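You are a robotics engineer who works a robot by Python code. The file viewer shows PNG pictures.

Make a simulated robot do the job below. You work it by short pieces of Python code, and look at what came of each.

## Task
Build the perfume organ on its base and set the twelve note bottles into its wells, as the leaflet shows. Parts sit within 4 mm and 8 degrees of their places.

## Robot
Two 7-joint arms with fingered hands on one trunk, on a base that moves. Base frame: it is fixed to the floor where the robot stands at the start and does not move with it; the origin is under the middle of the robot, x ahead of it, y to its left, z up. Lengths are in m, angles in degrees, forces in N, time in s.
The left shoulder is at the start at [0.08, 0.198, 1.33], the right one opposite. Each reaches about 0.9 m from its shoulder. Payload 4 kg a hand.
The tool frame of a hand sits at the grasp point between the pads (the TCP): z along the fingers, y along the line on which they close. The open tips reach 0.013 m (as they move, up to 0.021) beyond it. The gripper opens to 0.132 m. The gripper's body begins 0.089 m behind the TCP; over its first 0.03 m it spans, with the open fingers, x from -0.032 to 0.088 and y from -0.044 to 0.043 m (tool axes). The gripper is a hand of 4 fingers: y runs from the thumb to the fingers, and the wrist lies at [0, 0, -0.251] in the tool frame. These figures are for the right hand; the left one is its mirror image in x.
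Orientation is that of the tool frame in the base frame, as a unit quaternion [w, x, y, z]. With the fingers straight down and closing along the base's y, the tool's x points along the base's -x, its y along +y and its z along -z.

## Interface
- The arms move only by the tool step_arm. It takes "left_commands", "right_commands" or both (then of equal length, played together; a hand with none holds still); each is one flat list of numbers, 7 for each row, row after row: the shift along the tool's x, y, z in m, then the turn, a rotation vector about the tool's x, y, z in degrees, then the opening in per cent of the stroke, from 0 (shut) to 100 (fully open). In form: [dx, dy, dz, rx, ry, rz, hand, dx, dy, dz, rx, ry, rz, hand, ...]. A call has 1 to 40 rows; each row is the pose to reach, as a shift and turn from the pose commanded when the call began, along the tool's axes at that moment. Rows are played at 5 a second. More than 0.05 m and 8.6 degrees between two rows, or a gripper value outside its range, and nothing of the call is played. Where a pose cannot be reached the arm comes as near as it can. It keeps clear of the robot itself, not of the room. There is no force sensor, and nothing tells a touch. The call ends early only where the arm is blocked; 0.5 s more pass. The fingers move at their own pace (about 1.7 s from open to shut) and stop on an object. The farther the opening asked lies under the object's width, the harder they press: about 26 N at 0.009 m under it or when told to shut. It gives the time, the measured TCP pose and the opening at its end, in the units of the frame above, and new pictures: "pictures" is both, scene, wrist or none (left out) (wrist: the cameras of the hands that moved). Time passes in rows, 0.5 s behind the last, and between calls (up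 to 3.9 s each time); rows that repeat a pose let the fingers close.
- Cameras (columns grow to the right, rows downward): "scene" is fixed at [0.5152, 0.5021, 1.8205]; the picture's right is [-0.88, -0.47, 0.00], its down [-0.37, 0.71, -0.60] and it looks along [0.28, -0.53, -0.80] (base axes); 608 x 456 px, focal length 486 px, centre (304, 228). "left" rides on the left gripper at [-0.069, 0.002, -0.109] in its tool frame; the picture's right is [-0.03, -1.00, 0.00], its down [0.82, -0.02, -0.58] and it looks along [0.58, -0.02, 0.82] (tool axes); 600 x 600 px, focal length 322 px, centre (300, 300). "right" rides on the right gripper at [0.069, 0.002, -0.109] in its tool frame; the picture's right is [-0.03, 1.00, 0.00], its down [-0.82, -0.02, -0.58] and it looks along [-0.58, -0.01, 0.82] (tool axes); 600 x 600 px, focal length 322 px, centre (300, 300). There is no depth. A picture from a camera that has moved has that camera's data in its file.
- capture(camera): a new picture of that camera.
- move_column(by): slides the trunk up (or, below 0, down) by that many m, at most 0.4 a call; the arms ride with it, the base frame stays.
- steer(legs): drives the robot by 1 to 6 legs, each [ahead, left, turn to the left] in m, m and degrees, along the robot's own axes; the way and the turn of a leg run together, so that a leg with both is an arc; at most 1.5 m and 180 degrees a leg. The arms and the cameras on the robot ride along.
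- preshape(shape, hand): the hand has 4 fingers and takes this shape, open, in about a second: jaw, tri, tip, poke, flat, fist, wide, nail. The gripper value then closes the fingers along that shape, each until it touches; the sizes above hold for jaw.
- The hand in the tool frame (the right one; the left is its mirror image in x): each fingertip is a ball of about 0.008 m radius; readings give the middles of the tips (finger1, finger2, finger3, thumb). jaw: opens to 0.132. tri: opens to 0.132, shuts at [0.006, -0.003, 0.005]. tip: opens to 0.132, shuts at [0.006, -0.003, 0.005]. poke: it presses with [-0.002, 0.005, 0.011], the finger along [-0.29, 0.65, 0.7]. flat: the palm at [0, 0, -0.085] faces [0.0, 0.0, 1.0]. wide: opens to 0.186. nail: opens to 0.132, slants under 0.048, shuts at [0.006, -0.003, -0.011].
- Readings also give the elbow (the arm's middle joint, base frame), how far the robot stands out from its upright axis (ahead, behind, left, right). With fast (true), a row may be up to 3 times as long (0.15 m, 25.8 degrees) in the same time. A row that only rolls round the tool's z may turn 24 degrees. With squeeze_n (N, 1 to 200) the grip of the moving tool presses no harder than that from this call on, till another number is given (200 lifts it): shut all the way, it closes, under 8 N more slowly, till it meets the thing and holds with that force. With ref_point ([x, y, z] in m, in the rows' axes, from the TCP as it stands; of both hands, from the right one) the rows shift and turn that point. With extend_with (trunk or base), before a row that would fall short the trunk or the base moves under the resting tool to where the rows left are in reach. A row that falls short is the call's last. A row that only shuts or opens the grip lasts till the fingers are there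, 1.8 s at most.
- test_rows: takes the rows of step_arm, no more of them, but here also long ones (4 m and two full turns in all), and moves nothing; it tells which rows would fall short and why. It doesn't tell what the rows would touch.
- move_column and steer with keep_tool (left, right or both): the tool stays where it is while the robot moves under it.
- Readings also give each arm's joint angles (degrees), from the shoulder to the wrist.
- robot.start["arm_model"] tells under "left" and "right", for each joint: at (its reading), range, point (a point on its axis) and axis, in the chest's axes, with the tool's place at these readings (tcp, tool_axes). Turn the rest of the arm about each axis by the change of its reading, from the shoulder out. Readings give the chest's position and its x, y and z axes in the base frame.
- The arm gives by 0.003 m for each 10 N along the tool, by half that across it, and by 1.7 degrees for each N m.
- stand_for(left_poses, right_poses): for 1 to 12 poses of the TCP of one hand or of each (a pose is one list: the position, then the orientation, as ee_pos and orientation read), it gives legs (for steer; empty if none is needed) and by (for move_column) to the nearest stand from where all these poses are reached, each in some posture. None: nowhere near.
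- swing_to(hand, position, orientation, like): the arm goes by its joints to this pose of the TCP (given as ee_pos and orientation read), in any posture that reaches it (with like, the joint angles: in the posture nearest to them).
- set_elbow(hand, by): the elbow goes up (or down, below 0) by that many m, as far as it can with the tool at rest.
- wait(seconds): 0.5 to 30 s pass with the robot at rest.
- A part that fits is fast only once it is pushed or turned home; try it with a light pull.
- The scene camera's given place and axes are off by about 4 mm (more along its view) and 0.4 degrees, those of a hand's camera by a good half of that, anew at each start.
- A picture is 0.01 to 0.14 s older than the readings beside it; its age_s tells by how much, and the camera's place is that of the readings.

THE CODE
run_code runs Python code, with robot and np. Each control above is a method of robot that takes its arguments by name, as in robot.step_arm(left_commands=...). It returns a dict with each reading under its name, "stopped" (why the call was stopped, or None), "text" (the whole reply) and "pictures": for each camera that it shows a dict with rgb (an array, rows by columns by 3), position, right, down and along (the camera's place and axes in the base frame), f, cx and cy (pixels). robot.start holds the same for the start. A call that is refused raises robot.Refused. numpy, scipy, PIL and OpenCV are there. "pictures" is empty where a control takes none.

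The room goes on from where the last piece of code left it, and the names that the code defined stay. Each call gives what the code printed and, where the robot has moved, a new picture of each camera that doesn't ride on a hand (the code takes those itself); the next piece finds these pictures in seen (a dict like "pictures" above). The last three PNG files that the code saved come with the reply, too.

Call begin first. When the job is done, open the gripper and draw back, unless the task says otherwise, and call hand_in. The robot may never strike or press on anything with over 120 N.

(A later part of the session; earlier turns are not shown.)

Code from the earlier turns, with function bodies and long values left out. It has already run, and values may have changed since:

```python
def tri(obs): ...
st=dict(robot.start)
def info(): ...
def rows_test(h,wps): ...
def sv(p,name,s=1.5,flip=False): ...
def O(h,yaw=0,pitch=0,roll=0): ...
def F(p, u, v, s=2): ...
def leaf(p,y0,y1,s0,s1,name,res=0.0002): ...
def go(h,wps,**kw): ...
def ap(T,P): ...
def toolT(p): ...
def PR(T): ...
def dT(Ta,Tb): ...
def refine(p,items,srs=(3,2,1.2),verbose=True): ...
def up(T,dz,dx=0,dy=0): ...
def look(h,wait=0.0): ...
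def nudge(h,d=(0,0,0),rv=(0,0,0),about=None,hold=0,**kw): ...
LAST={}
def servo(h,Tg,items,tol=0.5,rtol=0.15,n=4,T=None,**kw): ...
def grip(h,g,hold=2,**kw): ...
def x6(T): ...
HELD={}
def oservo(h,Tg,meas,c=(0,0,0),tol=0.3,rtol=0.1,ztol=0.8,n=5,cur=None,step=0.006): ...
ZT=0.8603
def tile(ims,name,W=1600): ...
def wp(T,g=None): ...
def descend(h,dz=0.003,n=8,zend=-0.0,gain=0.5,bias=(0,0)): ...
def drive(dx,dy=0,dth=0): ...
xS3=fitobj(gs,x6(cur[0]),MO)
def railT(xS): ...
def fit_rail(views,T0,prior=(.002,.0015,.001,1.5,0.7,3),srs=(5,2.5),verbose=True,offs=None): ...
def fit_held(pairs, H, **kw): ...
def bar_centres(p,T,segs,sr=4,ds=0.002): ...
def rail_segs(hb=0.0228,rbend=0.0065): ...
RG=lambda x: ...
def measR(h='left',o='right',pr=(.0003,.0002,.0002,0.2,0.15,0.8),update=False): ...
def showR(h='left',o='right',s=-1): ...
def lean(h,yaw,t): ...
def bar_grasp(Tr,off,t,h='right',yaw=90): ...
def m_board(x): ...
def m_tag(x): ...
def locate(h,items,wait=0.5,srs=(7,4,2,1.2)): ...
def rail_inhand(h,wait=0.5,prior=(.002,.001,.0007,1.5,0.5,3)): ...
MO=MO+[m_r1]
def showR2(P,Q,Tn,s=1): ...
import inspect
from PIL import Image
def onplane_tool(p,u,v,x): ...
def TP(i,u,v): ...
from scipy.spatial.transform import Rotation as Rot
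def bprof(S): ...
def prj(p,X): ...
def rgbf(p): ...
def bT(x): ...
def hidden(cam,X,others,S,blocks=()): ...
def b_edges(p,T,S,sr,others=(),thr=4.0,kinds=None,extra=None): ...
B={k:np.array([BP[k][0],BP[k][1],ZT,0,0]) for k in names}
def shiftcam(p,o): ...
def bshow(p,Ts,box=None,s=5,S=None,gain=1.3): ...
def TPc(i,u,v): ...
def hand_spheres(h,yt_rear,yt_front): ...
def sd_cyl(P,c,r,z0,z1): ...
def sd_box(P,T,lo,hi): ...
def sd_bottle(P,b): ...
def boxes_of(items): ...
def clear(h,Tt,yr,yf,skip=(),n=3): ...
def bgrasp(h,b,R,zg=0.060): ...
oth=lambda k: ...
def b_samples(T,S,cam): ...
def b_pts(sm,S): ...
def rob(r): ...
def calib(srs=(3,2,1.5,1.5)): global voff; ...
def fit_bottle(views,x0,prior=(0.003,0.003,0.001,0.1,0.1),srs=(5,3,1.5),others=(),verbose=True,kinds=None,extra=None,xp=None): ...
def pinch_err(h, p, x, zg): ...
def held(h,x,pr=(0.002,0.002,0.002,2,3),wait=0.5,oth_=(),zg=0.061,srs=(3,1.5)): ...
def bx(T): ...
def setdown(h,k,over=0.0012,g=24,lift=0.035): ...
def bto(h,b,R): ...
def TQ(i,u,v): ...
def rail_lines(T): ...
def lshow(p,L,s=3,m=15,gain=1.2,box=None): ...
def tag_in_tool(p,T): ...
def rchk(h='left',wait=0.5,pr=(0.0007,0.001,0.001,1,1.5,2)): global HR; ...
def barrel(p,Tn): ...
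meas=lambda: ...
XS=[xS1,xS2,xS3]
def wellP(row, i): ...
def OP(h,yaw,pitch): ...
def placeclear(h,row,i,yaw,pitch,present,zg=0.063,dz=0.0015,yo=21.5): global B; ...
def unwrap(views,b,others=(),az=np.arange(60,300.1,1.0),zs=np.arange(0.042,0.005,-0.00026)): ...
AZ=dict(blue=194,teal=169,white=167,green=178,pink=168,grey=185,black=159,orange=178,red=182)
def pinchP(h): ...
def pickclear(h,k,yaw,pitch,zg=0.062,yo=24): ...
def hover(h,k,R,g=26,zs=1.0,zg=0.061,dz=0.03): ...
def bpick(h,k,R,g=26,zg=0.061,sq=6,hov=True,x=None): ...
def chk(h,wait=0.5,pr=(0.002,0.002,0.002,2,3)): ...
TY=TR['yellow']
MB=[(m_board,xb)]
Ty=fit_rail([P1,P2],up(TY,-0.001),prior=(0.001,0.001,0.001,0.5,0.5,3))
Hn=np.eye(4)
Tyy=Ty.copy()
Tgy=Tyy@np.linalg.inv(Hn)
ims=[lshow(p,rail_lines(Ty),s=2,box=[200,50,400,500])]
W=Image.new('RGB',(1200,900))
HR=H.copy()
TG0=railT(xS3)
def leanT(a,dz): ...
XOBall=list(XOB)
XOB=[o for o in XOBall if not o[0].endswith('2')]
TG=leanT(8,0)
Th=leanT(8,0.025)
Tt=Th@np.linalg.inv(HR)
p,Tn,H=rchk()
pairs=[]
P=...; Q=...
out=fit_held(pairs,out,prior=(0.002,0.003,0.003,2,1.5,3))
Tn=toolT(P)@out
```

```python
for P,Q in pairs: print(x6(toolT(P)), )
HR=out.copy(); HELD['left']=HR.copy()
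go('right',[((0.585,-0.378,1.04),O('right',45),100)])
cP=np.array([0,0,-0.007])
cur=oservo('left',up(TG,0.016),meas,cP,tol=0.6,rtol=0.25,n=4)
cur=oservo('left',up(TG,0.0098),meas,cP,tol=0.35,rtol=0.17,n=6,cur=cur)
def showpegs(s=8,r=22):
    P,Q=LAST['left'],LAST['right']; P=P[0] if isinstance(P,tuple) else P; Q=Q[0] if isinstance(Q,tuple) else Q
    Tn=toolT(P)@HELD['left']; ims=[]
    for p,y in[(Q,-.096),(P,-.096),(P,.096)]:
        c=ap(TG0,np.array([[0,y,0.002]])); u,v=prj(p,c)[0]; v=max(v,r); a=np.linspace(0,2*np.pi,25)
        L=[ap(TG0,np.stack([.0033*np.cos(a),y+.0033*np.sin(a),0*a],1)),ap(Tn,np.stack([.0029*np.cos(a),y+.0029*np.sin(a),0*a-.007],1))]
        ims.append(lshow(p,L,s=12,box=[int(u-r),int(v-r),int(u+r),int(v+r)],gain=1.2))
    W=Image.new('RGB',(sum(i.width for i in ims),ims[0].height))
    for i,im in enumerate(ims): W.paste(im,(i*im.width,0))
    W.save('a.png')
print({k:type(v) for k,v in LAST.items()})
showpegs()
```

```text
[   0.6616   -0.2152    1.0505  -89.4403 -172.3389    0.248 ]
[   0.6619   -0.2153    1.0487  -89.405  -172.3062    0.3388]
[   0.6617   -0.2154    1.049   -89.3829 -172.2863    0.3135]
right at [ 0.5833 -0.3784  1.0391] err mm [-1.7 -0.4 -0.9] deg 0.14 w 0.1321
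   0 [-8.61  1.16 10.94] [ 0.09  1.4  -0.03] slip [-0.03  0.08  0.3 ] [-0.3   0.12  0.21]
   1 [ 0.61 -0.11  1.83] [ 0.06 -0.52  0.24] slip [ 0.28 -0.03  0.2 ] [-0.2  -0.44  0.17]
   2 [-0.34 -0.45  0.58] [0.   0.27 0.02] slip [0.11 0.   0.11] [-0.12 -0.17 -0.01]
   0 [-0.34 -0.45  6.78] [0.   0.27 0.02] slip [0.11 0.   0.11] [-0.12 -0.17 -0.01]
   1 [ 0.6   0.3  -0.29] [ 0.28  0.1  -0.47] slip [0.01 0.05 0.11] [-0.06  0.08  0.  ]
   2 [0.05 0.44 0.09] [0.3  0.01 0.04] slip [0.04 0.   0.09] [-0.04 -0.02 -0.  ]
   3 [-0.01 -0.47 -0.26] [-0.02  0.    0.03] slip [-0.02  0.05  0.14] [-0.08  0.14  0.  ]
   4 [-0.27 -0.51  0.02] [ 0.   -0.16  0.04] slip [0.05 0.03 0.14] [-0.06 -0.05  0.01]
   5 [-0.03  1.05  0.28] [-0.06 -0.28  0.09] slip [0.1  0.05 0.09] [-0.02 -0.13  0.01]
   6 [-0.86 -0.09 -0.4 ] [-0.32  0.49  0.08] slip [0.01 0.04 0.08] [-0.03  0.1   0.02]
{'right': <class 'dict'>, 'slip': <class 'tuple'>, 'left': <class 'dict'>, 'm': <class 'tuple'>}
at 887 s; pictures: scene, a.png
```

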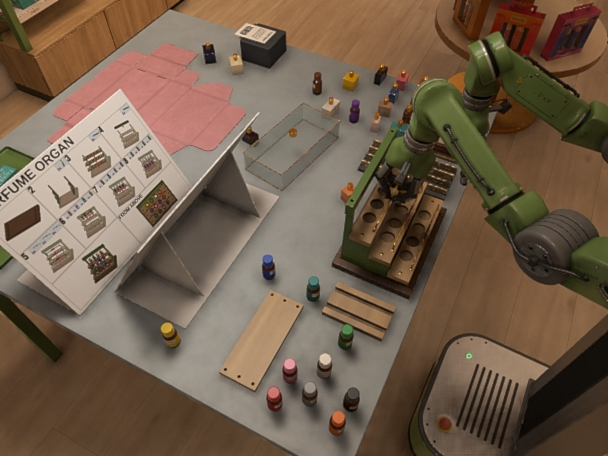

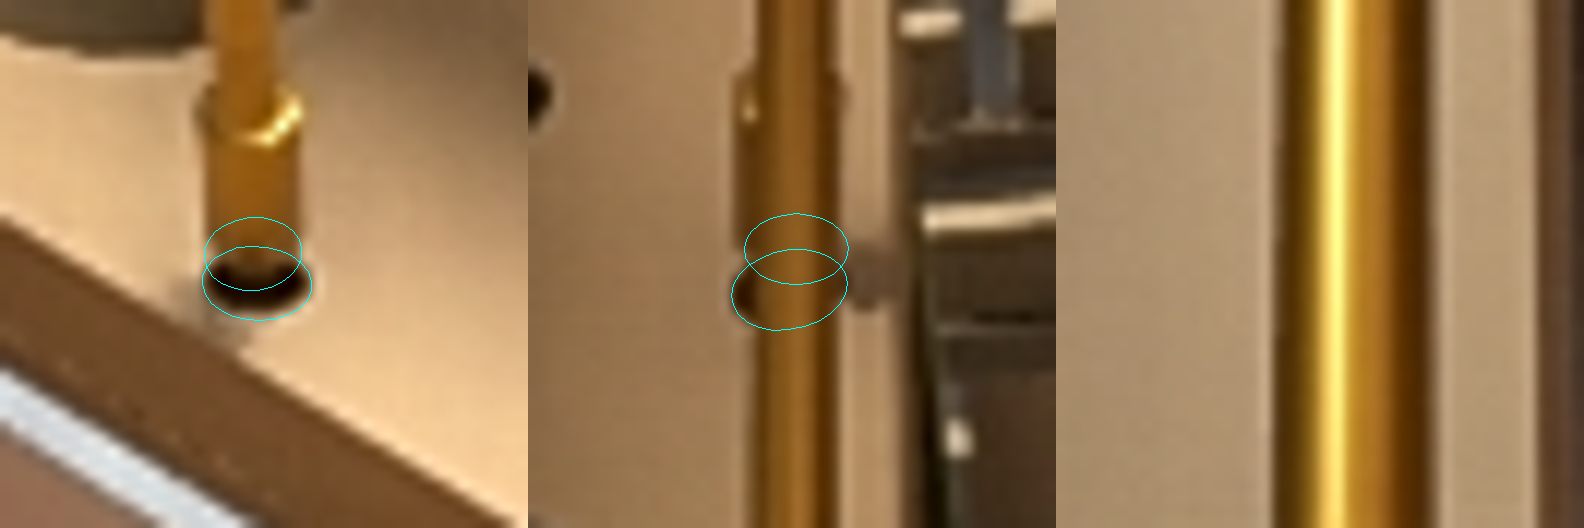

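```python
c=np.eye(4); c[2,3]=0.0228; Rr=np.eye(4); Rr[:3,:3]=Rot.from_euler('y',-1.0,degrees=True).as_matrix(); Rr[1,3]=0.0004
HR=HR@c@Rr@np.linalg.inv(c); HELD['left']=HR.copy(); print(HR)
meas=lambda: measR('left','right',pr=(0.0001,0.0001,0.0001,0.05,0.05,0.1))
TG=leanT(7.5,0)
cur=oservo('left',up(TG,0.0092),meas,cP,tol=0.35,rtol=0.3,n=8)
showpegs()
```

```text
[[-0.0052 -1.      0.0026  0.0001]
 [-1.      0.0052  0.0005 -0.0003]
 [-0.0005 -0.0026 -1.      0.0298]
 [ 0.      0.      0.      1.    ]]
   0 [-0.17  0.24  0.23] [-0.28 -1.11  0.09] slip [ 0.05 -0.03  0.07] [-0.02 -0.    0.02]
   1 [ 0.23 -0.02  0.51] [-0.04 -0.43  0.04] slip [ 0.06 -0.04 -0.  ] [ 0.   -0.01  0.01]
at 888 s; pictures: scene, a.png
```

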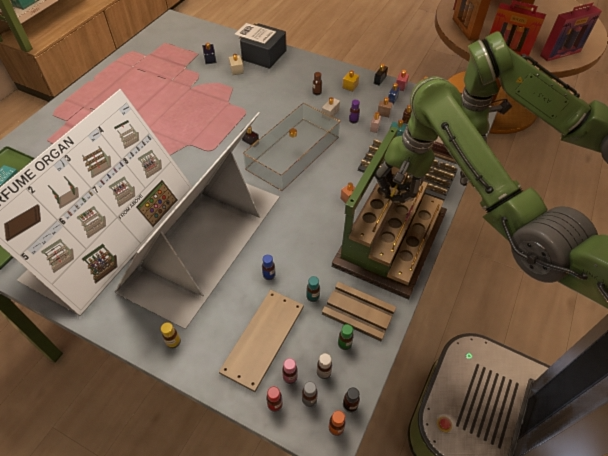

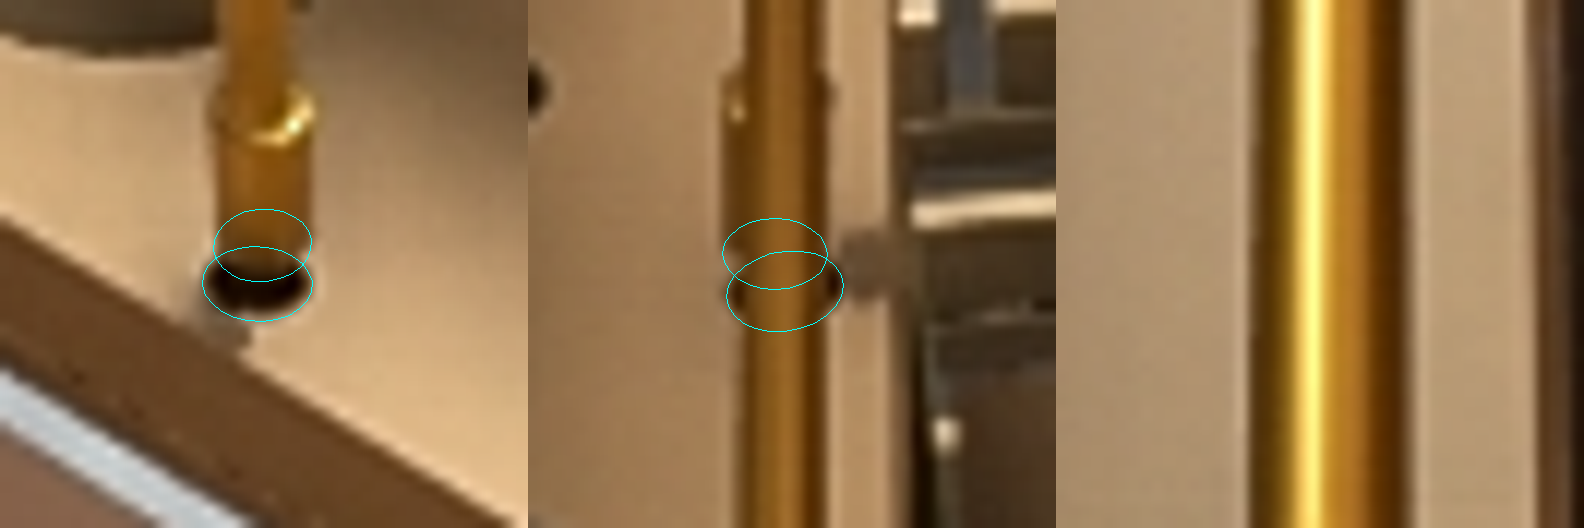

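```python
meas=lambda: measR('left','right',pr=(0.0002,0.0002,0.0003,0.15,0.3,0.2))
descend('left',dz=0.002,n=3,zend=0.004,bias=(0.2,0) )
showpegs()
```

```text
[-0.26 -0.25  8.27] [-0.2  -0.33  0.04] slip [ 0.02 -0.15  0.23] [-0.15  0.04 -0.  ] tool [ 0.6693 -0.2167  1.0302]
[0.31 0.21 5.58] [-0.15 -0.28  0.1 ] slip [ 0.06 -0.12  0.01] [-0.13  0.01 -0.01] tool [ 0.6699 -0.2163  1.0278]
[0.14 0.18 3.39] [-0.21 -0.35 -0.  ] slip [ 0.11 -0.13 -0.08] [-0.2  -0.   -0.07] tool [ 0.6696 -0.2163  1.0257]
at 892 s; pictures: scene, a.png
```

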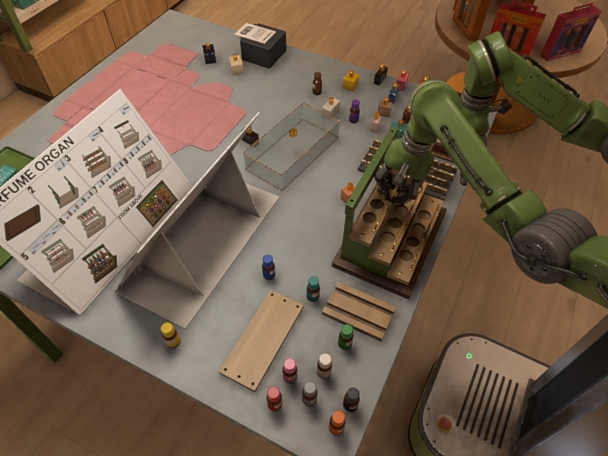

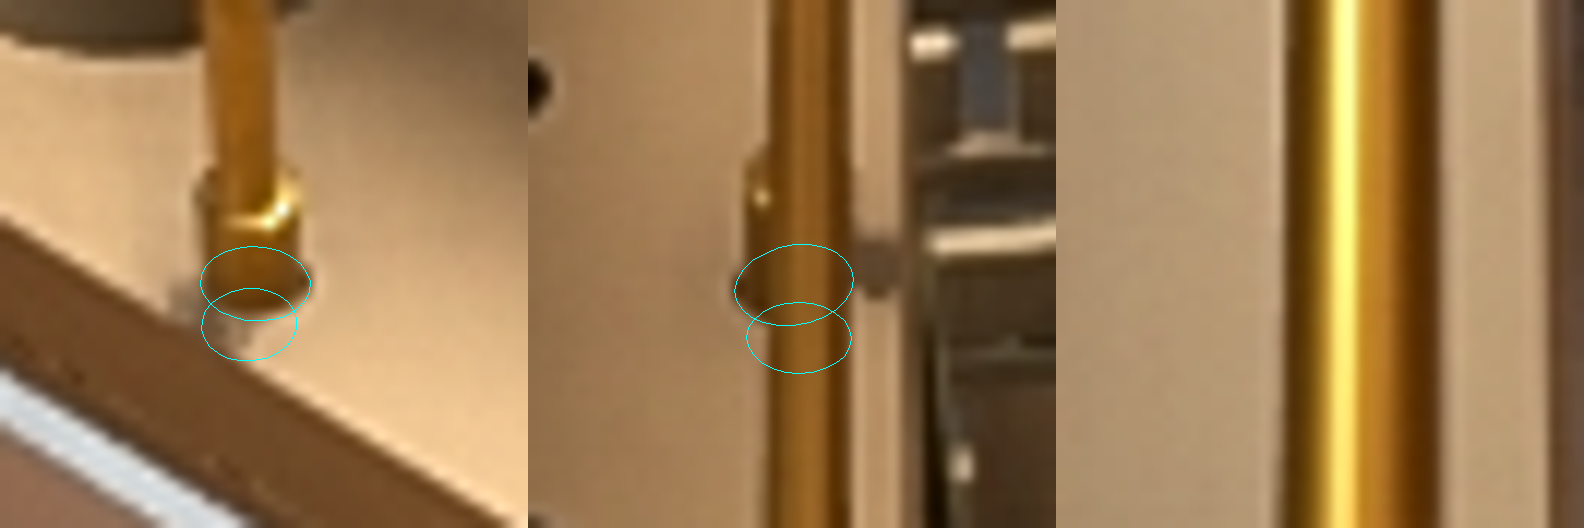

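```python
def railnow():
    P=refine(look('left',0.5),MO,srs=(3,2,1.2),verbose=False); Q=refine(look('right'),MO,srs=(3,2,1.2),verbose=False); LAST['left']=P; LAST['right']=Q
    best=None
    for T0 in(leanT(7,0.003),leanT(3,-0.0015),leanT(5,0.001)):
        T=fit_rail([P,Q],T0,prior=(0.001,0.001,0.003,0.5,1,3),verbose=False); print('  rail',*dT(T,TG0))
    print('hand',x6(toolT(P)),clear('left',toolT(P),11.3,11.3,n=1))
    return P,Q,T
grip('left',5,hold=4)
P,Q,T=railnow(); ims=[lshow(Q,rail_lines(T),s=4,box=[250,340,480,520])]
nudge('left',(0.0025,0,0),step=0.001)
P,Q,T=railnow(); ims.append(lshow(Q,rail_lines(T),s=4,box=[250,340,480,520]))
tile(ims,'a.png'); sv(P,'b.png',1.5,True)
```

```text
grip 0.0067 [[-0.0178, 0.0099, 0.004], [0.0179, 0.0101, 0.0048], [0.0184, -0.0112, 0.0048], [-0.0179, -0.0107, 0.0048]]
  rail [-0.02  0.12 -1.08] [ 0.25 -5.49  0.  ]
  rail [-0.97 -0.29 -1.24] [ 0.13 -3.04 -0.  ]
  rail [-0.22  0.02 -1.22] [ 0.13 -4.93 -0.01]
hand [   0.6698   -0.2163    1.0259  -89.0576 -172.1902   -0.1177] [(np.float64(4.8), 'header')]
  rail [ 0.24  0.23 -1.65] [-0.15 -3.95 -0.05]
  rail [-0.35  0.   -1.75] [-0.2  -2.42 -0.07]
  rail [ 0.08  0.11 -1.73] [-0.24 -3.51 -0.07]
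hand [   0.6721   -0.2167    1.0258  -89.0813 -172.1153   -0.0982] [(np.float64(2.6), 'header')]
at 896 s; pictures: scene, a.png, b.png
```

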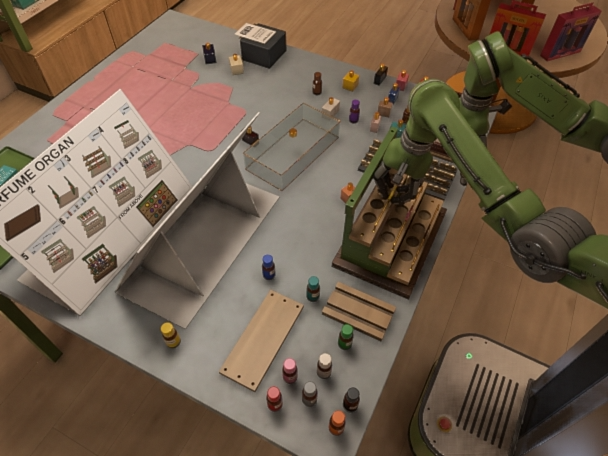

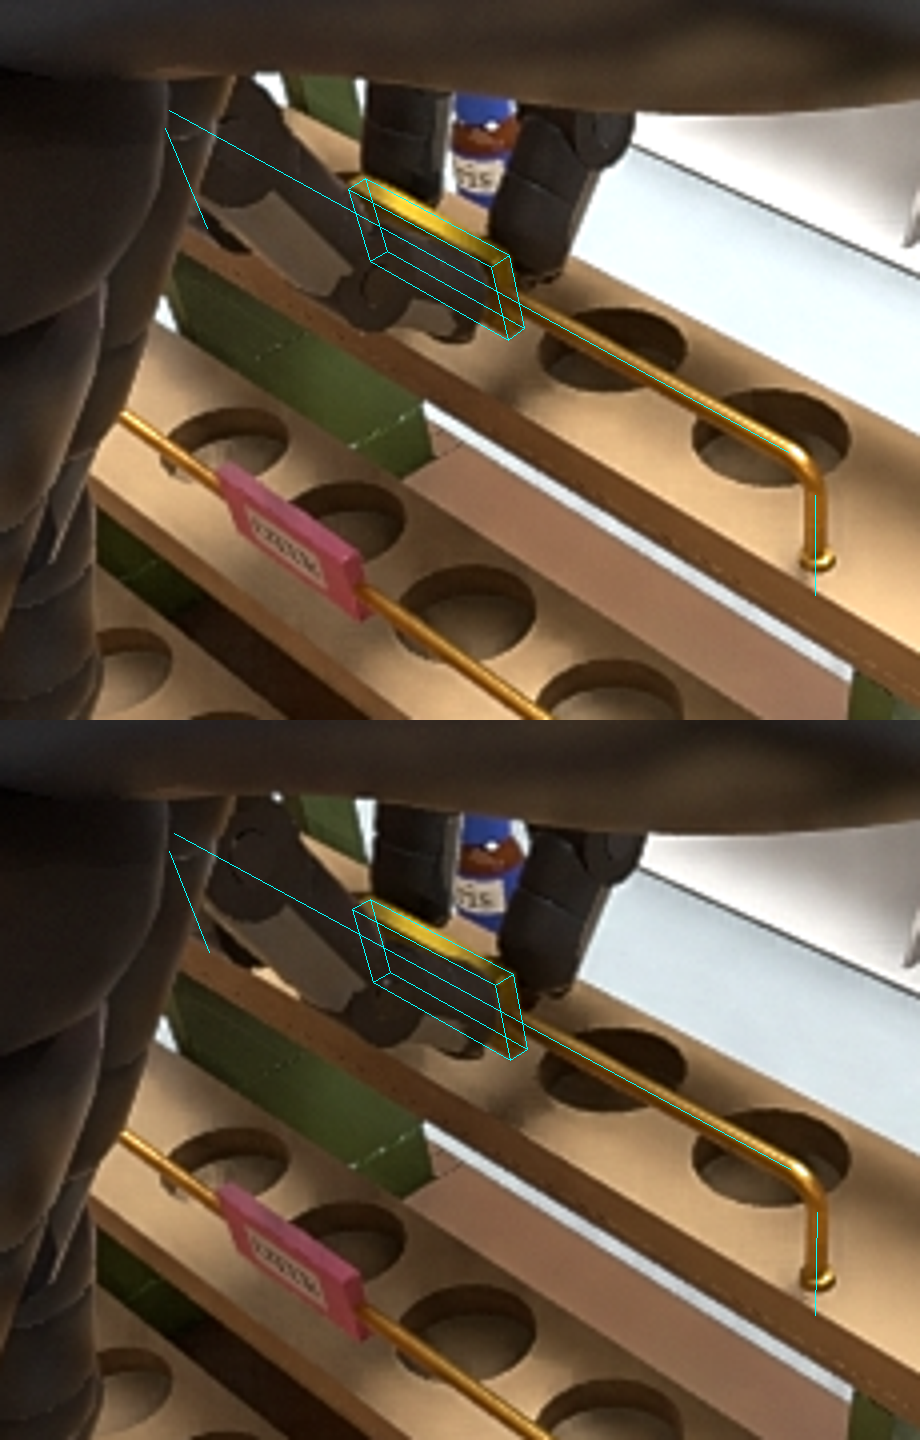

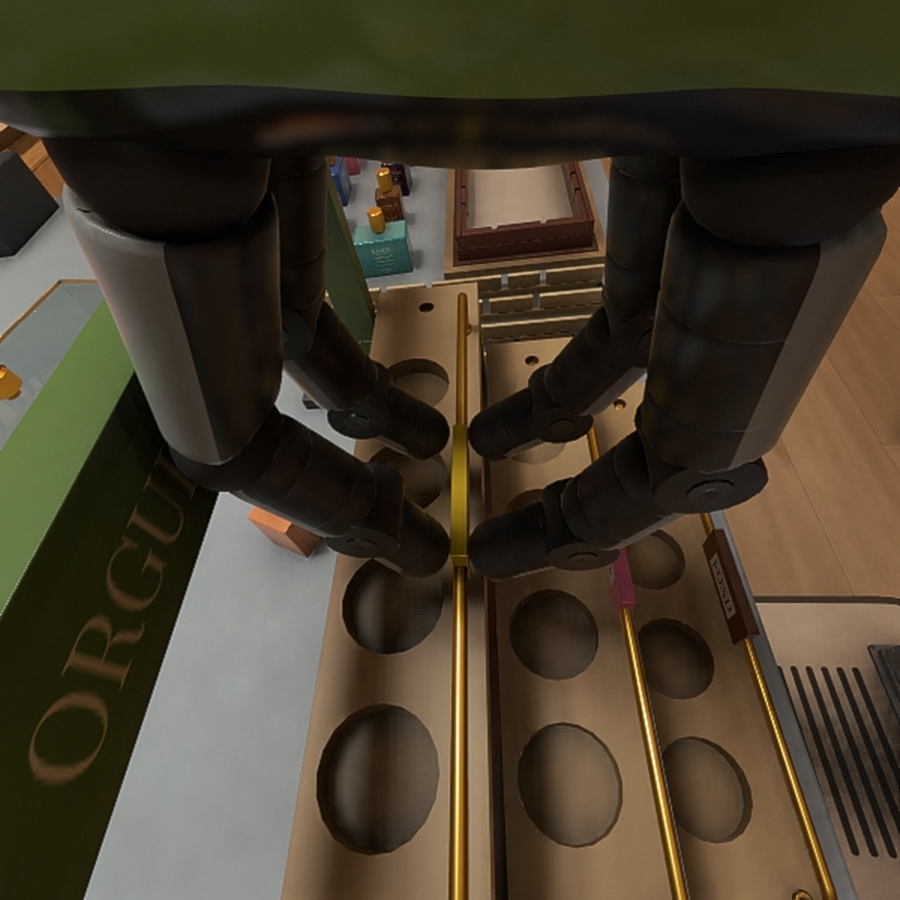

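```python
nudge('left',(0,0,0.012),step=0.004)
nudge('left',(-0.02,0,0.015),step=0.01)
go('left',[((0.61,-0.19,1.06),lean('left',-90,8),5),((0.585,-0.11,1.055),O('left',-40),100)],hold=4)
XOB=XOBall
P=refine(look('left',0.5),MO,srs=(5,3,2,1.2)); Q=refine(look('right'),MO,srs=(5,3,2,1.2))
TRs=[]
for xs in XS:
    T=fit_rail([P,Q],up(railT(xs),-0.0015)); T=fit_rail([P,Q],T,verbose=False); TRs.append(T); print(*dT(T,railT(xs)))
sv(P,'a.png',2,True)
MO.append((m_tag,x6(TRs[2])))
```

```text
left at [ 0.5848 -0.1087  1.0556] err mm [-0.2  1.3  0.6] deg 0.53 w 0.1311
n 1639 med|r| 0.20 in<0.5: 0.87 x [0.]
  cam shift [-0.43 -0.03 -0.2 ] [-0.04 -0.01 -0.09]
n 1469 med|r| 0.21 in<0.5: 0.85 x [0.]
  cam shift [-0.18 -0.41 -0.35] [-0.02 -0.05 -0.07]
rail fit n [71, 58] med 0.03 dz [ 0.6132 -0.1386 -0.3925] [ 0.1413 -0.0073  1.9163] sd [0.1475 0.2835 0.676 ] [0.1384 0.6149 0.7196]
[-0.14 -0.15 -2.06] [-0.08  1.79  0.14]
rail fit n [110, 71] med 0.21 dz [ 0.2999  0.375  -0.6203] [-0.0653 -0.1292  1.8263] sd [0.2002 0.1113 0.377 ] [0.0868 0.1894 0.7066]
[-0.62  0.25 -2.34] [-0.27  2.4  -0.09]
rail fit n [111, 70] med 0.20 dz [ 0.5249 -0.0291 -0.3149] [-0.0185 -0.0195  1.9646] sd [0.2566 0.0894 0.2458] [0.1067 0.1218 0.8848]
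[-0.46 -0.1  -1.97] [-0.14  2.72 -0.06]
at 901 s; pictures: scene, a.png
```

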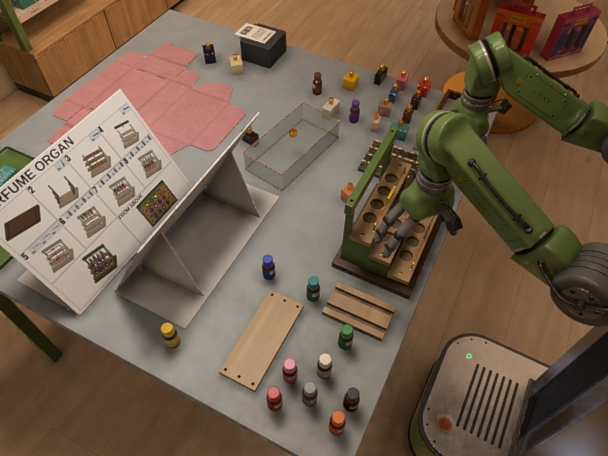

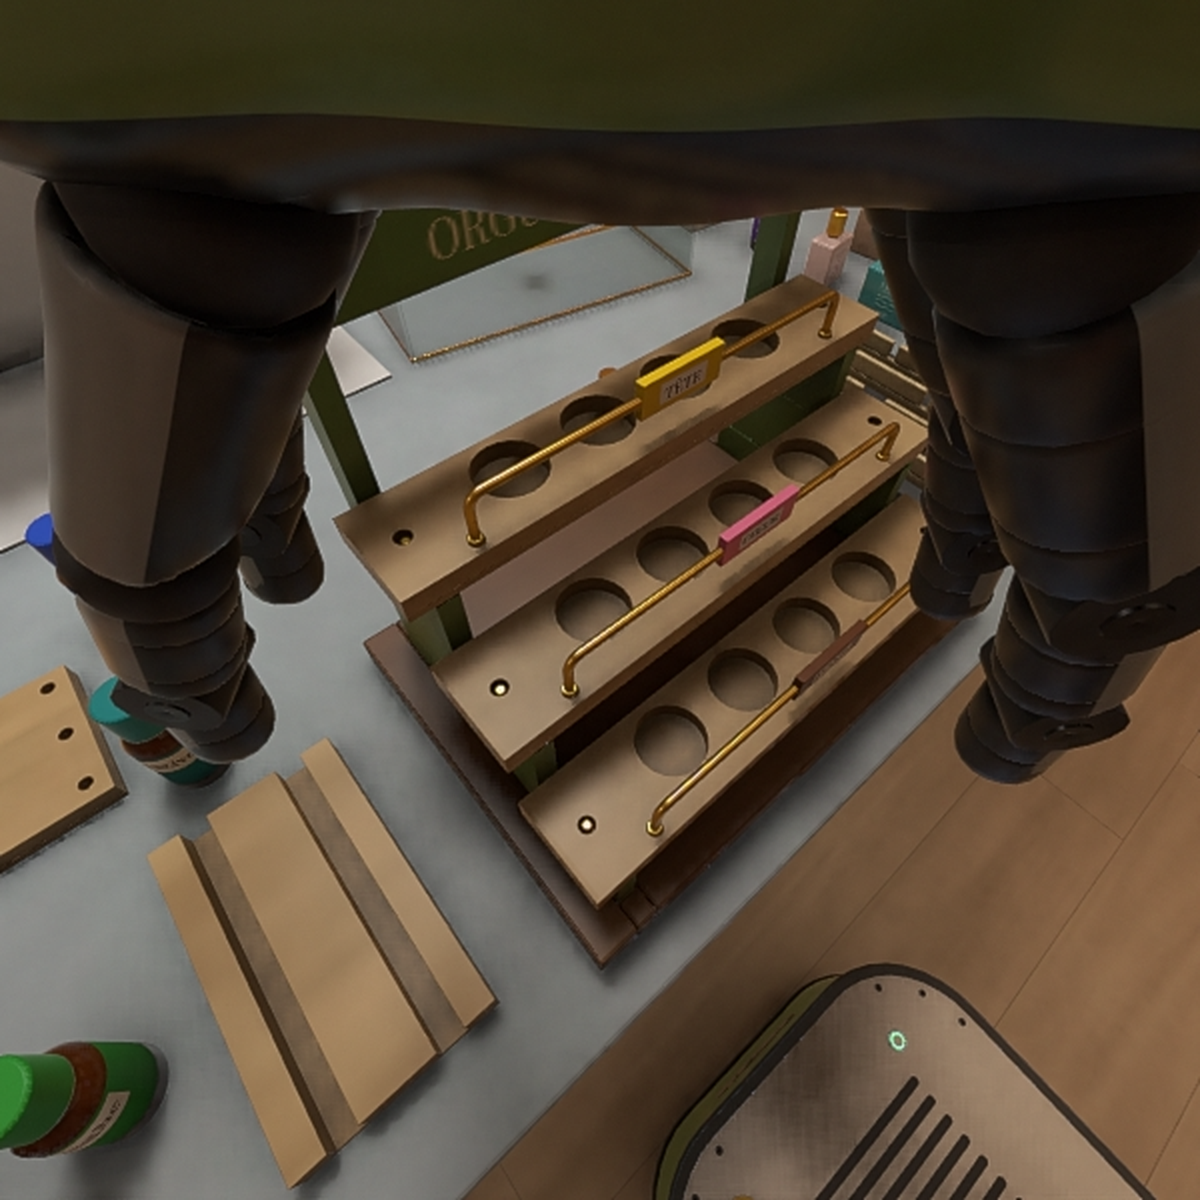

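```python
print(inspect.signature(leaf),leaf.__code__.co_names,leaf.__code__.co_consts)
def isview(v): return isinstance(v,dict) and 'rgb' in v and 'position' in v
for k,v in list(globals().items()):
    if isview(v): print(k,np.round(v['position'],2),np.round(v['along'],2))
    elif isinstance(v,(list,tuple)) and len(v) and isview(v[0]): print(k,[ (np.round(q['position'],2).tolist()) for q in v if isview(q)][:8])
    elif isinstance(v,dict) and len(v) and any(isview(q) for q in v.values()): print(k,[(a,np.round(q['position'],2).tolist()) for a,q in v.items() if isview(q)][:30])
import os; print(os.listdir('.'))
```

```text
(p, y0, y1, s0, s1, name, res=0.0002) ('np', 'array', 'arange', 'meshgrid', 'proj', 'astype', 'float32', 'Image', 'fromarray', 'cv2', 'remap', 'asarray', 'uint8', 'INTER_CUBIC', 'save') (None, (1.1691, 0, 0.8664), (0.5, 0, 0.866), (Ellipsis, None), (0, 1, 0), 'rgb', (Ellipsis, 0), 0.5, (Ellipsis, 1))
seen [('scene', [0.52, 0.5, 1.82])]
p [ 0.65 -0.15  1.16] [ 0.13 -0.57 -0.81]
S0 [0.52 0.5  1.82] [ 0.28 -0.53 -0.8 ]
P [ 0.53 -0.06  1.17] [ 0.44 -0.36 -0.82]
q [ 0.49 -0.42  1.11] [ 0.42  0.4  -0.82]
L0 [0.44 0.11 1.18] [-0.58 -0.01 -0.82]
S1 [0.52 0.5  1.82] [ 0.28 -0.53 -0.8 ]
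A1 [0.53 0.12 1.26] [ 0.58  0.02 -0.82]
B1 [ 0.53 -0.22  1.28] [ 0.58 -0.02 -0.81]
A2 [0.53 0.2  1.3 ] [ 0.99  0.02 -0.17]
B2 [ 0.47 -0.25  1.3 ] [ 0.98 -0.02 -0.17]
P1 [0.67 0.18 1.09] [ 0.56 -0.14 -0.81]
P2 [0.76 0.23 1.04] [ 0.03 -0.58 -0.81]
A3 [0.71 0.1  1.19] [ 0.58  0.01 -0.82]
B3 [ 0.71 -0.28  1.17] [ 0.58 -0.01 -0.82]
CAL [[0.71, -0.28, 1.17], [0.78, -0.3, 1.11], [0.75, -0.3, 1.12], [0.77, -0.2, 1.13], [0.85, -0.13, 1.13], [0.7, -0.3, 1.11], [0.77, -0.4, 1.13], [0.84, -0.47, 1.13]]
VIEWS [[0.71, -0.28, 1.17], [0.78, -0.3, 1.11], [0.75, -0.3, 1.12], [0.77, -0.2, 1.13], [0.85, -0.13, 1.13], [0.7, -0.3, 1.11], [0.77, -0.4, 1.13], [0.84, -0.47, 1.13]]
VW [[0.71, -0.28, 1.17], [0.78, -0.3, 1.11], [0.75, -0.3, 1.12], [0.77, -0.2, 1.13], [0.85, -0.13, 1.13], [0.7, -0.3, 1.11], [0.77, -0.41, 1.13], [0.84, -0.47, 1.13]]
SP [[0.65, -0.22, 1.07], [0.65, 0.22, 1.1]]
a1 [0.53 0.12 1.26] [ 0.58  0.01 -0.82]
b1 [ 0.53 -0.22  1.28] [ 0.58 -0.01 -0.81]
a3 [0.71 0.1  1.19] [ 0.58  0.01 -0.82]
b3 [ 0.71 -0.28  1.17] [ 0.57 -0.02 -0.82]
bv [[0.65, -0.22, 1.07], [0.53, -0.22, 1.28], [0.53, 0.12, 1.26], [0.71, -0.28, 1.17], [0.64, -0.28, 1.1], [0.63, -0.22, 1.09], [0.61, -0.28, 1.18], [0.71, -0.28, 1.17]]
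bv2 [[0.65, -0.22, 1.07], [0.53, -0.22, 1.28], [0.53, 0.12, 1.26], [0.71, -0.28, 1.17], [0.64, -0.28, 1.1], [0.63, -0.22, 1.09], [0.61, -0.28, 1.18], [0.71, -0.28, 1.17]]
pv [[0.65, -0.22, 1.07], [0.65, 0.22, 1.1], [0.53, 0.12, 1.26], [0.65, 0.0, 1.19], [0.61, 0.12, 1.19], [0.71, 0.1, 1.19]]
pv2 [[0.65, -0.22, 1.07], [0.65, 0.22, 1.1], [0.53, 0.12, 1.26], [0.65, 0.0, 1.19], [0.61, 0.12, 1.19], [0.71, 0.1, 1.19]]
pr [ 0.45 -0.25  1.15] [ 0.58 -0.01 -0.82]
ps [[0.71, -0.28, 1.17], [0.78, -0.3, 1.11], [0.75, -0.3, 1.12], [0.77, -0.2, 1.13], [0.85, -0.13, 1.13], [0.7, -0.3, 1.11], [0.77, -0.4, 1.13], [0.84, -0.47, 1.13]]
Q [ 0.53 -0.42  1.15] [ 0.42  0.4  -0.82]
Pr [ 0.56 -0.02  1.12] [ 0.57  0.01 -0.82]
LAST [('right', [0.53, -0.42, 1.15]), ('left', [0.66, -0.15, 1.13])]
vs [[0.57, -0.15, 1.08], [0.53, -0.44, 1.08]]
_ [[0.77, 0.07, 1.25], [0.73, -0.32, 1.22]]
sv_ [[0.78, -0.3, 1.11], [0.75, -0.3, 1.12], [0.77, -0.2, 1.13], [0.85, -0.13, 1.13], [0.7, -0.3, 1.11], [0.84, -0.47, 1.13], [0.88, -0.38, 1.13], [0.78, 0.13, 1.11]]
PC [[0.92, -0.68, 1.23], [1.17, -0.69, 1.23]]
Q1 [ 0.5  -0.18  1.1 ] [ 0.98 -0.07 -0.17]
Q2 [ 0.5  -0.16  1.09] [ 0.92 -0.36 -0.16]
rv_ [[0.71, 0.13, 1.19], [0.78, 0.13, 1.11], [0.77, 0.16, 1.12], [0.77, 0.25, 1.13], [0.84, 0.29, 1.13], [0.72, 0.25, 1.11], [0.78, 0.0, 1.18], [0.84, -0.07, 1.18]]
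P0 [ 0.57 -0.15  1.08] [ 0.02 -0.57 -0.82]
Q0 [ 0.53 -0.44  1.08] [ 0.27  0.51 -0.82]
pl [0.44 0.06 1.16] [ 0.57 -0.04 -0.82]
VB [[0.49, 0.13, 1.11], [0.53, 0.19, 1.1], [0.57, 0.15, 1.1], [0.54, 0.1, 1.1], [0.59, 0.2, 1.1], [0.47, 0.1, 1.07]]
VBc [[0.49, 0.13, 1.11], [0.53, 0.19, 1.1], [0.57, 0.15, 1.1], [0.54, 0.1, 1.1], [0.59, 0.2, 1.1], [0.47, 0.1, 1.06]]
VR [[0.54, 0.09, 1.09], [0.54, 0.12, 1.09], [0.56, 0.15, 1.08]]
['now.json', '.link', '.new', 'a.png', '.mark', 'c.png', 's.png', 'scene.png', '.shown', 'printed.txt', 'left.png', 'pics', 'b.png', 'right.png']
at 901 s; pictures: none, as the robot has not moved
```

```python
OB=[(('shelf' if abs(hi[0]-0.024)<1e-4 else 'header') if nm=='<lambda>' else nm,T,lo,hi) for nm,T,lo,hi in boxes_of(MO)]
Bkeep={k:v.copy() for k,v in B.items()}
order=['green','white','orange','pink','blue','red','teal','grey','black']
for k in order:
    print(k,[(yp,)+tuple(map(str,pickclear('left',k,yp+AZ[k]-181.3,22,0.063,23))) for yp in(-26,-20,0,20,26)])
    del B[k]
B={k:v.copy() for k,v in Bkeep.items()}
# reach of placing poses
for yaw in(-22,0,22):
    for row,i in[(2,0),(2,3),(0,0),(0,3)]:
        T=bgrasp('left',wellP(row,i),OP('left',yaw,22),0.063); print(yaw,row,i,rows_test('left',[wp(up(T,0.06),10),wp(T,10)])[:90])
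```

```text
green [(-26, '13.7', 'white'), (-20, '18.3', 'white'), (0, '20.4', 'white'), (20, '25.3', 'holder'), (26, '25.0', 'holder')]
white [(-26, '-11.3', 'grey'), (-20, '-7.3', 'grey'), (0, '6.3', 'grey'), (20, '7.9', 'black'), (26, '4.5', 'black')]
orange [(-26, '8.2', 'black'), (-20, '5.1', 'black'), (0, '-1.4', 'black'), (20, '0.8', 'black'), (26, '-4.5', 'black')]
pink [(-26, '-11.5', 'red'), (-20, '-7.5', 'red'), (0, '4.6', 'grey'), (20, '-8.4', 'grey'), (26, '-10.9', 'grey')]
blue [(-26, '30.9', 'rholder'), (-20, '31.4', 'rholder'), (0, '35.7', 'rholder'), (20, '18.6', 'm_panel'), (26, '13.3', 'm_panel')]
red [(-26, '1.2', 'grey'), (-20, '-4.2', 'grey'), (0, '-6.5', 'grey'), (20, '7.0', 'grey'), (26, '11.7', 'grey')]
teal [(-26, '24.8', 'holder'), (-20, '24.8', 'holder'), (0, '24.8', 'holder'), (20, '24.8', 'holder'), (26, '24.8', 'holder')]
grey [(-26, '0.9', 'black'), (-20, '2.4', 'black'), (0, '15.0', 'black'), (20, '25.2', 'black'), (26, '21.3', 'black')]
black [(-26, '41.5', 'table'), (-20, '41.5', 'table'), (0, '41.5', 'table'), (20, '41.5', 'table'), (26, '41.5', 'table')]
-22 2 0 every row is in reach
-22 2 3 every row is in reach
-22 0 0 every row is in reach
-22 0 3 every row is in reach
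0 2 0 every row is in reach
0 2 3 every row is in reach
0 0 0 every row is in reach
0 0 3 every row is in reach
22 2 0 every row is in reach
22 2 3 left hand would fall short: row 4, 5 (row 4: the arm would meet the other arm; short by 0.
22 0 0 every row is in reach
22 0 3 left hand would fall short: row 4, 5 (row 4: the arm would meet the other arm; short by 0.
at 901 s; pictures: scene
```

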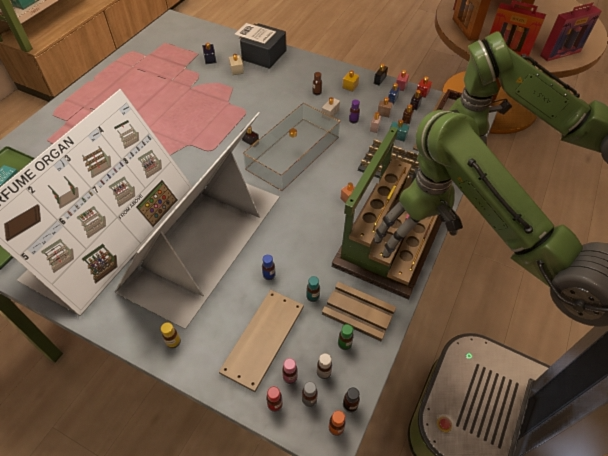

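```python
def base(): return np.array(st['base'][:2]) if 'base' in st else None
print([k for k in st.keys()])
go('right',[((0.55,-0.42,1.10),OP('right',20,20),30),((0.58,-0.45,1.24),OP('right',0,60),30)])
go('left',[((0.60,-0.03,1.05),O('left',-30),26)])
info()
```

```text
['stopped', 'text', 'time', 'left_ee_pos', 'left_orientation', 'left_grip_width', 'left_shape', 'left_fingertips', 'left_joint angles', 'left_elbow', 'right_ee_pos', 'right_orientation', 'right_grip_width', 'right_shape', 'right_fingertips', 'right_joint angles', 'right_elbow', 'trunk travel left (down, up)', 'robot x, y, heading', 'stands out', 'chest position', 'chest axes', 'pictures', 'arm_model', 'right hand out of reach, approached as far as the arm can', "right joints allow a turn about the tool's z of", "left joints allow a turn about the tool's z of", 'stopped in row 4 (right hand)', 'stopped in row 6 (right hand)', 'left hand out of reach, approached as far as the arm can']
!! short right err [-0.0264  0.037  -0.1517] 48.858893603446155
time: 902.5
left_ee_pos: [0.5852, -0.1082, 1.0552]
left_orientation: [0.001, 0.938, -0.345, -0.003]
left_grip_width: 0.1311
left_shape: jaw
left_fingertips: [[-0.0178, 0.0742, 0.0049], [0.0173, 0.0734, 0.0047], [0.0184, -0.0742, 0.0044], [-0.0181, -0.0731, 0.005]]
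left_joint angles: [-14.9, -36.2, 84.7, 68.0, 110.6, 158.7, -4.4]
left_elbow: [0.3076, -0.0317, 1.2032]
right_ee_pos: [0.5536, -0.413, 1.0883]
right_orientation: [0.145, -0.205, 0.968, 0.026]
right_grip_width: 0.0525
right_shape: jaw
right_fingertips: [[0.0189, 0.0303, 0.0051], [-0.0188, 0.0295, 0.005], [-0.0185, -0.0296, 0.0057], [0
left at [ 0.6    -0.0305  1.0502] err mm [ 0.  -0.5  0.2] deg 0.49 w 0.0439
left [ 0.6    -0.0305  1.0502] z [ 0.004   0.0072 -1.    ] y [-0.5019 -0.8649 -0.0082] w 0.0439 q [-1.7, -34.9, 82.4, 68.9, 111.9, 156.8, -5.9] elb [0.31, -0.02, 1.1992]
right [ 0.5536 -0.4126  1.0884] z [ 0.268   0.1093 -0.9572] y [-0.4042  0.9146 -0.0087] w 0.0397 q [6.3, -50.9, 73.5, 104.3, 130.1, 146.0, 5.2] elb [0.2217, -0.4103, 1.1766]
base [0.1741, -0.2154, -0.6] chest [0.1759, -0.215, 1.424] t 904.2 [0.481, 0.275, 0.275, 0.278]
at 904 s; pictures: scene
```

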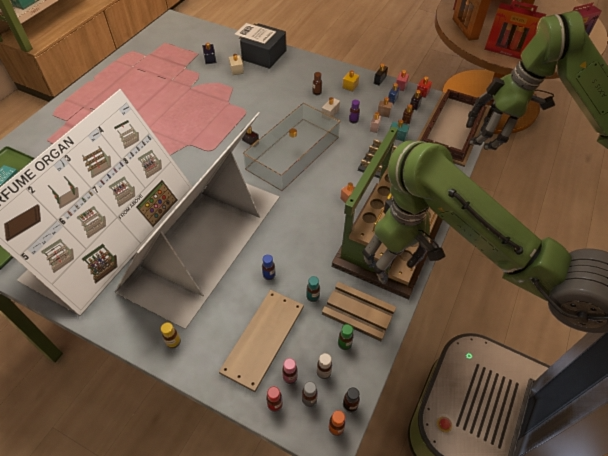

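```python
w=[((0.66,-0.43,1.12),OP('right',15,25),30),((0.76,-0.43,1.21),OP('right',0,55),30)]
print(rows_test('right',w))
go('right',w); info()
```

```text
every row is in reach
right at [ 0.7612 -0.4328  1.2099] err mm [ 1.2 -2.8 -0.1] deg 0.35 w 0.0398
left [ 0.6002 -0.0307  1.0503] z [ 0.0054  0.0048 -1.    ] y [-0.5019 -0.8649 -0.0068] w 0.034 q [-1.7, -37.1, 87.1, 65.9, 113.4, 155.2, -4.4] elb [0.307, -0.0201, 1.2028]
right [ 0.7612 -0.4328  1.2099] z [ 0.8204 -0.0054 -0.5717] y [ 0.0054  1.     -0.0017] w 0.0398 q [3.0, -13.3, 47.6, 108.3, 148.9, 106.0, 54.5] elb [0.3413, -0.4174, 1.137]
base [0.1741, -0.2154, -0.6] chest [0.1787, -0.2161, 1.4149] t 906.9 [0.616, 0.275, 0.275, 0.279]
at 907 s; pictures: scene
```

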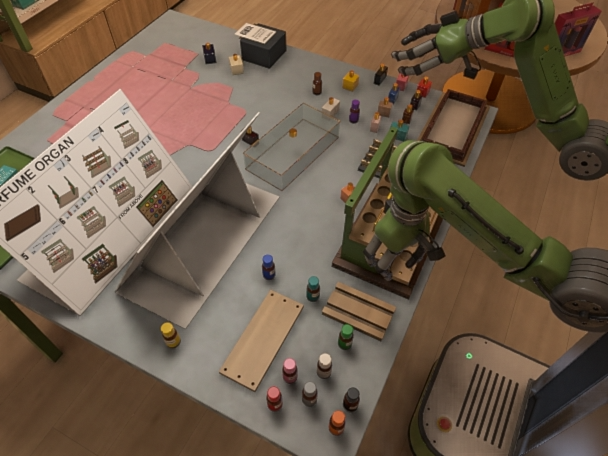

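```python
def base(): return np.array(st['robot x, y, heading'])
drive(0.0,0.16); drive(0.20,0.0)
go('left',[((0.90,0.27,1.02),OP('left',-40,10),60)],hold=2)
p1=look('left',0.5)
go('left',[((0.91,0.29,0.99),OP('left',-65,20),60)])
p2=look('left',0.5)
tile([Image.fromarray(p['rgb'][::-1,::-1]).resize((800,800),Image.BICUBIC) for p in(p1,p2)],'a.png'); info()
```

```text
base [0.1801, -0.0534, -0.6]
base [0.3759, -0.0548, -0.3]
left at [0.899  0.271  1.0205] err mm [-1.   1.   0.5] deg 0.10 w 0.0778
left at [0.9119 0.2893 0.9891] err mm [ 1.9 -0.7 -0.9] deg 0.08 w 0.0779
left [0.9122 0.2892 0.989 ] z [ 0.1453 -0.3073 -0.9405] y [-0.9059 -0.4235 -0.0016] w 0.0779 q [29.0, 1.9, 56.5, 45.1, 153.1, 130.6, -46.2] elb [0.6034, 0.2196, 1.1886]
right [ 0.9633 -0.2728  1.2094] z [ 0.8194 -0.0054 -0.5732] y [ 0.0054  1.     -0.0017] w 0.0398 q [3.0, -13.4, 47.6, 108.5, 149.0, 106.0, 54.5] elb [0.5414, -0.2607, 1.1352]
base [0.3759, -0.0548, -0.3] chest [0.378, -0.0553, 1.4155] t 918.6 [0.616, 0.275, 0.484, 0.278]
at 919 s; pictures: scene, a.png
```

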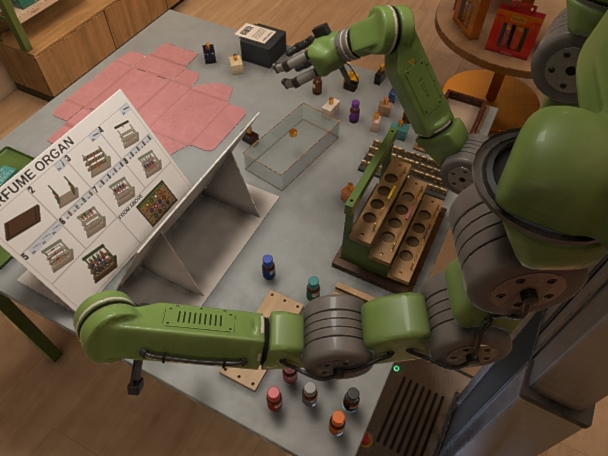

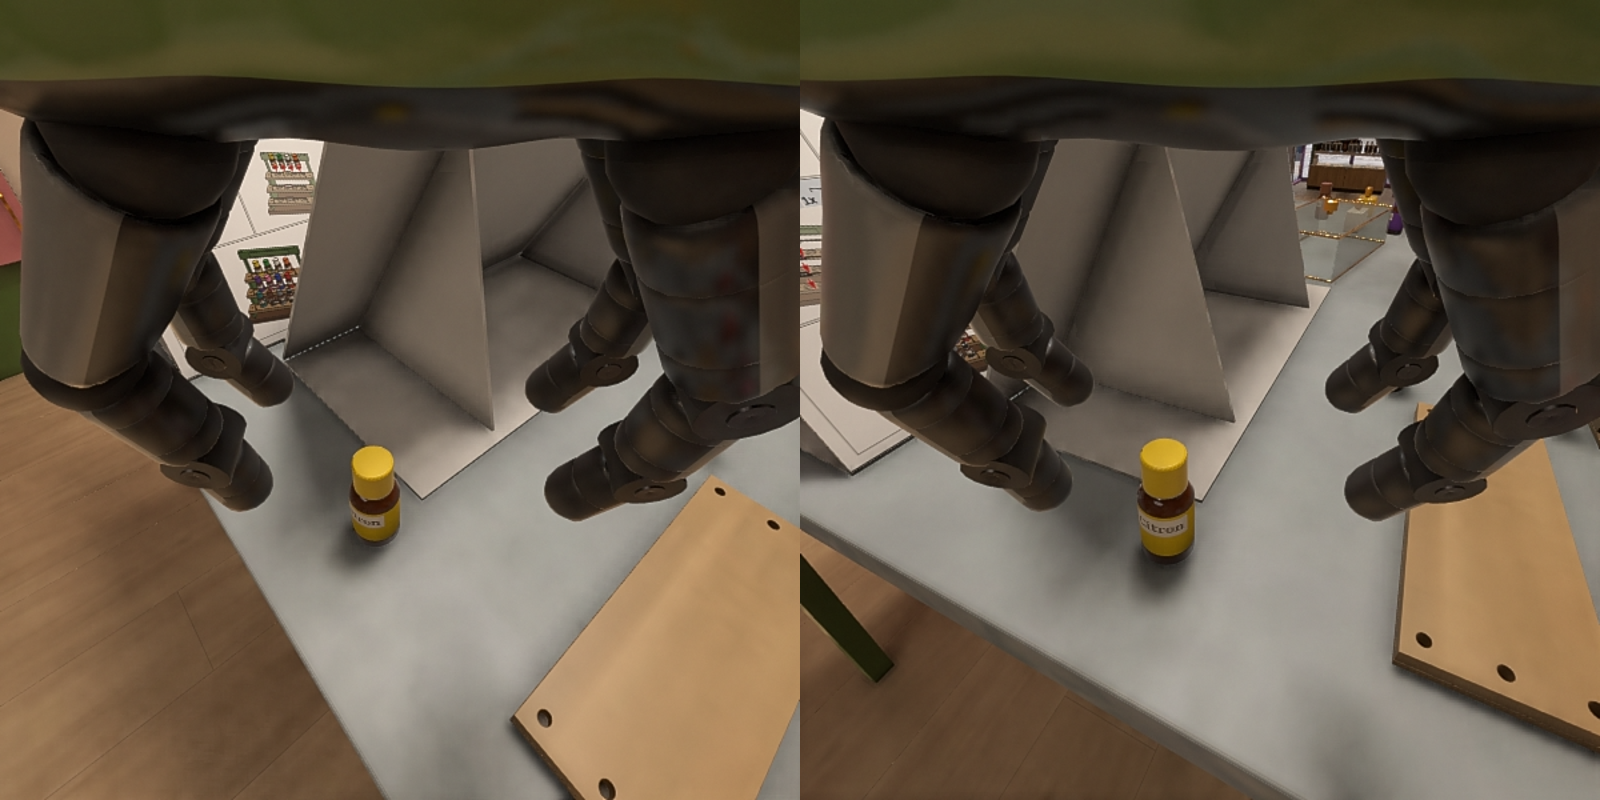

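```python
X=tri([F(p1,373*.75,460*.75,1),F(p2,(1165-800)*.75,453*.75,1)]); print(X)
x=fit_bottle([p1,p2],np.r_[X[0][:2],ZT,0,0]); B['yellow']=np.r_[x[:2],ZT,0,0]
unwrap([p1,p2],x,az=np.arange(0,240.1,1)).save('b.png')
w=[((0.96,0.31,1.10),OP('left',-25,35),100),((1.03,0.31,1.12),OP('left',-25,35),100)]
print(rows_test('left',w)); go('left',w,hold=2)
p3=look('left',0.5); sv(p3,'a.png',2,True)
leaf(p3,-0.05,0.36,0.0,0.30,'c.png',res=0.0003)
```

```text
(array([0.9539, 0.2512, 0.9286]), [array([-0.3, -0.7]), array([0.6, 0.6])])
 bottle [953.71 251.9  859.86] tilt [-0.05  0.03] sd [0.1  0.11 0.15 0.08 0.08] n [65, 66] res 0.21
every row is in reach
left at [1.0285 0.3088 1.1199] err mm [-1.5 -1.2 -0.1] deg 0.35 w 0.1306
at 922 s; pictures: scene, b.png, a.png, c.png
```

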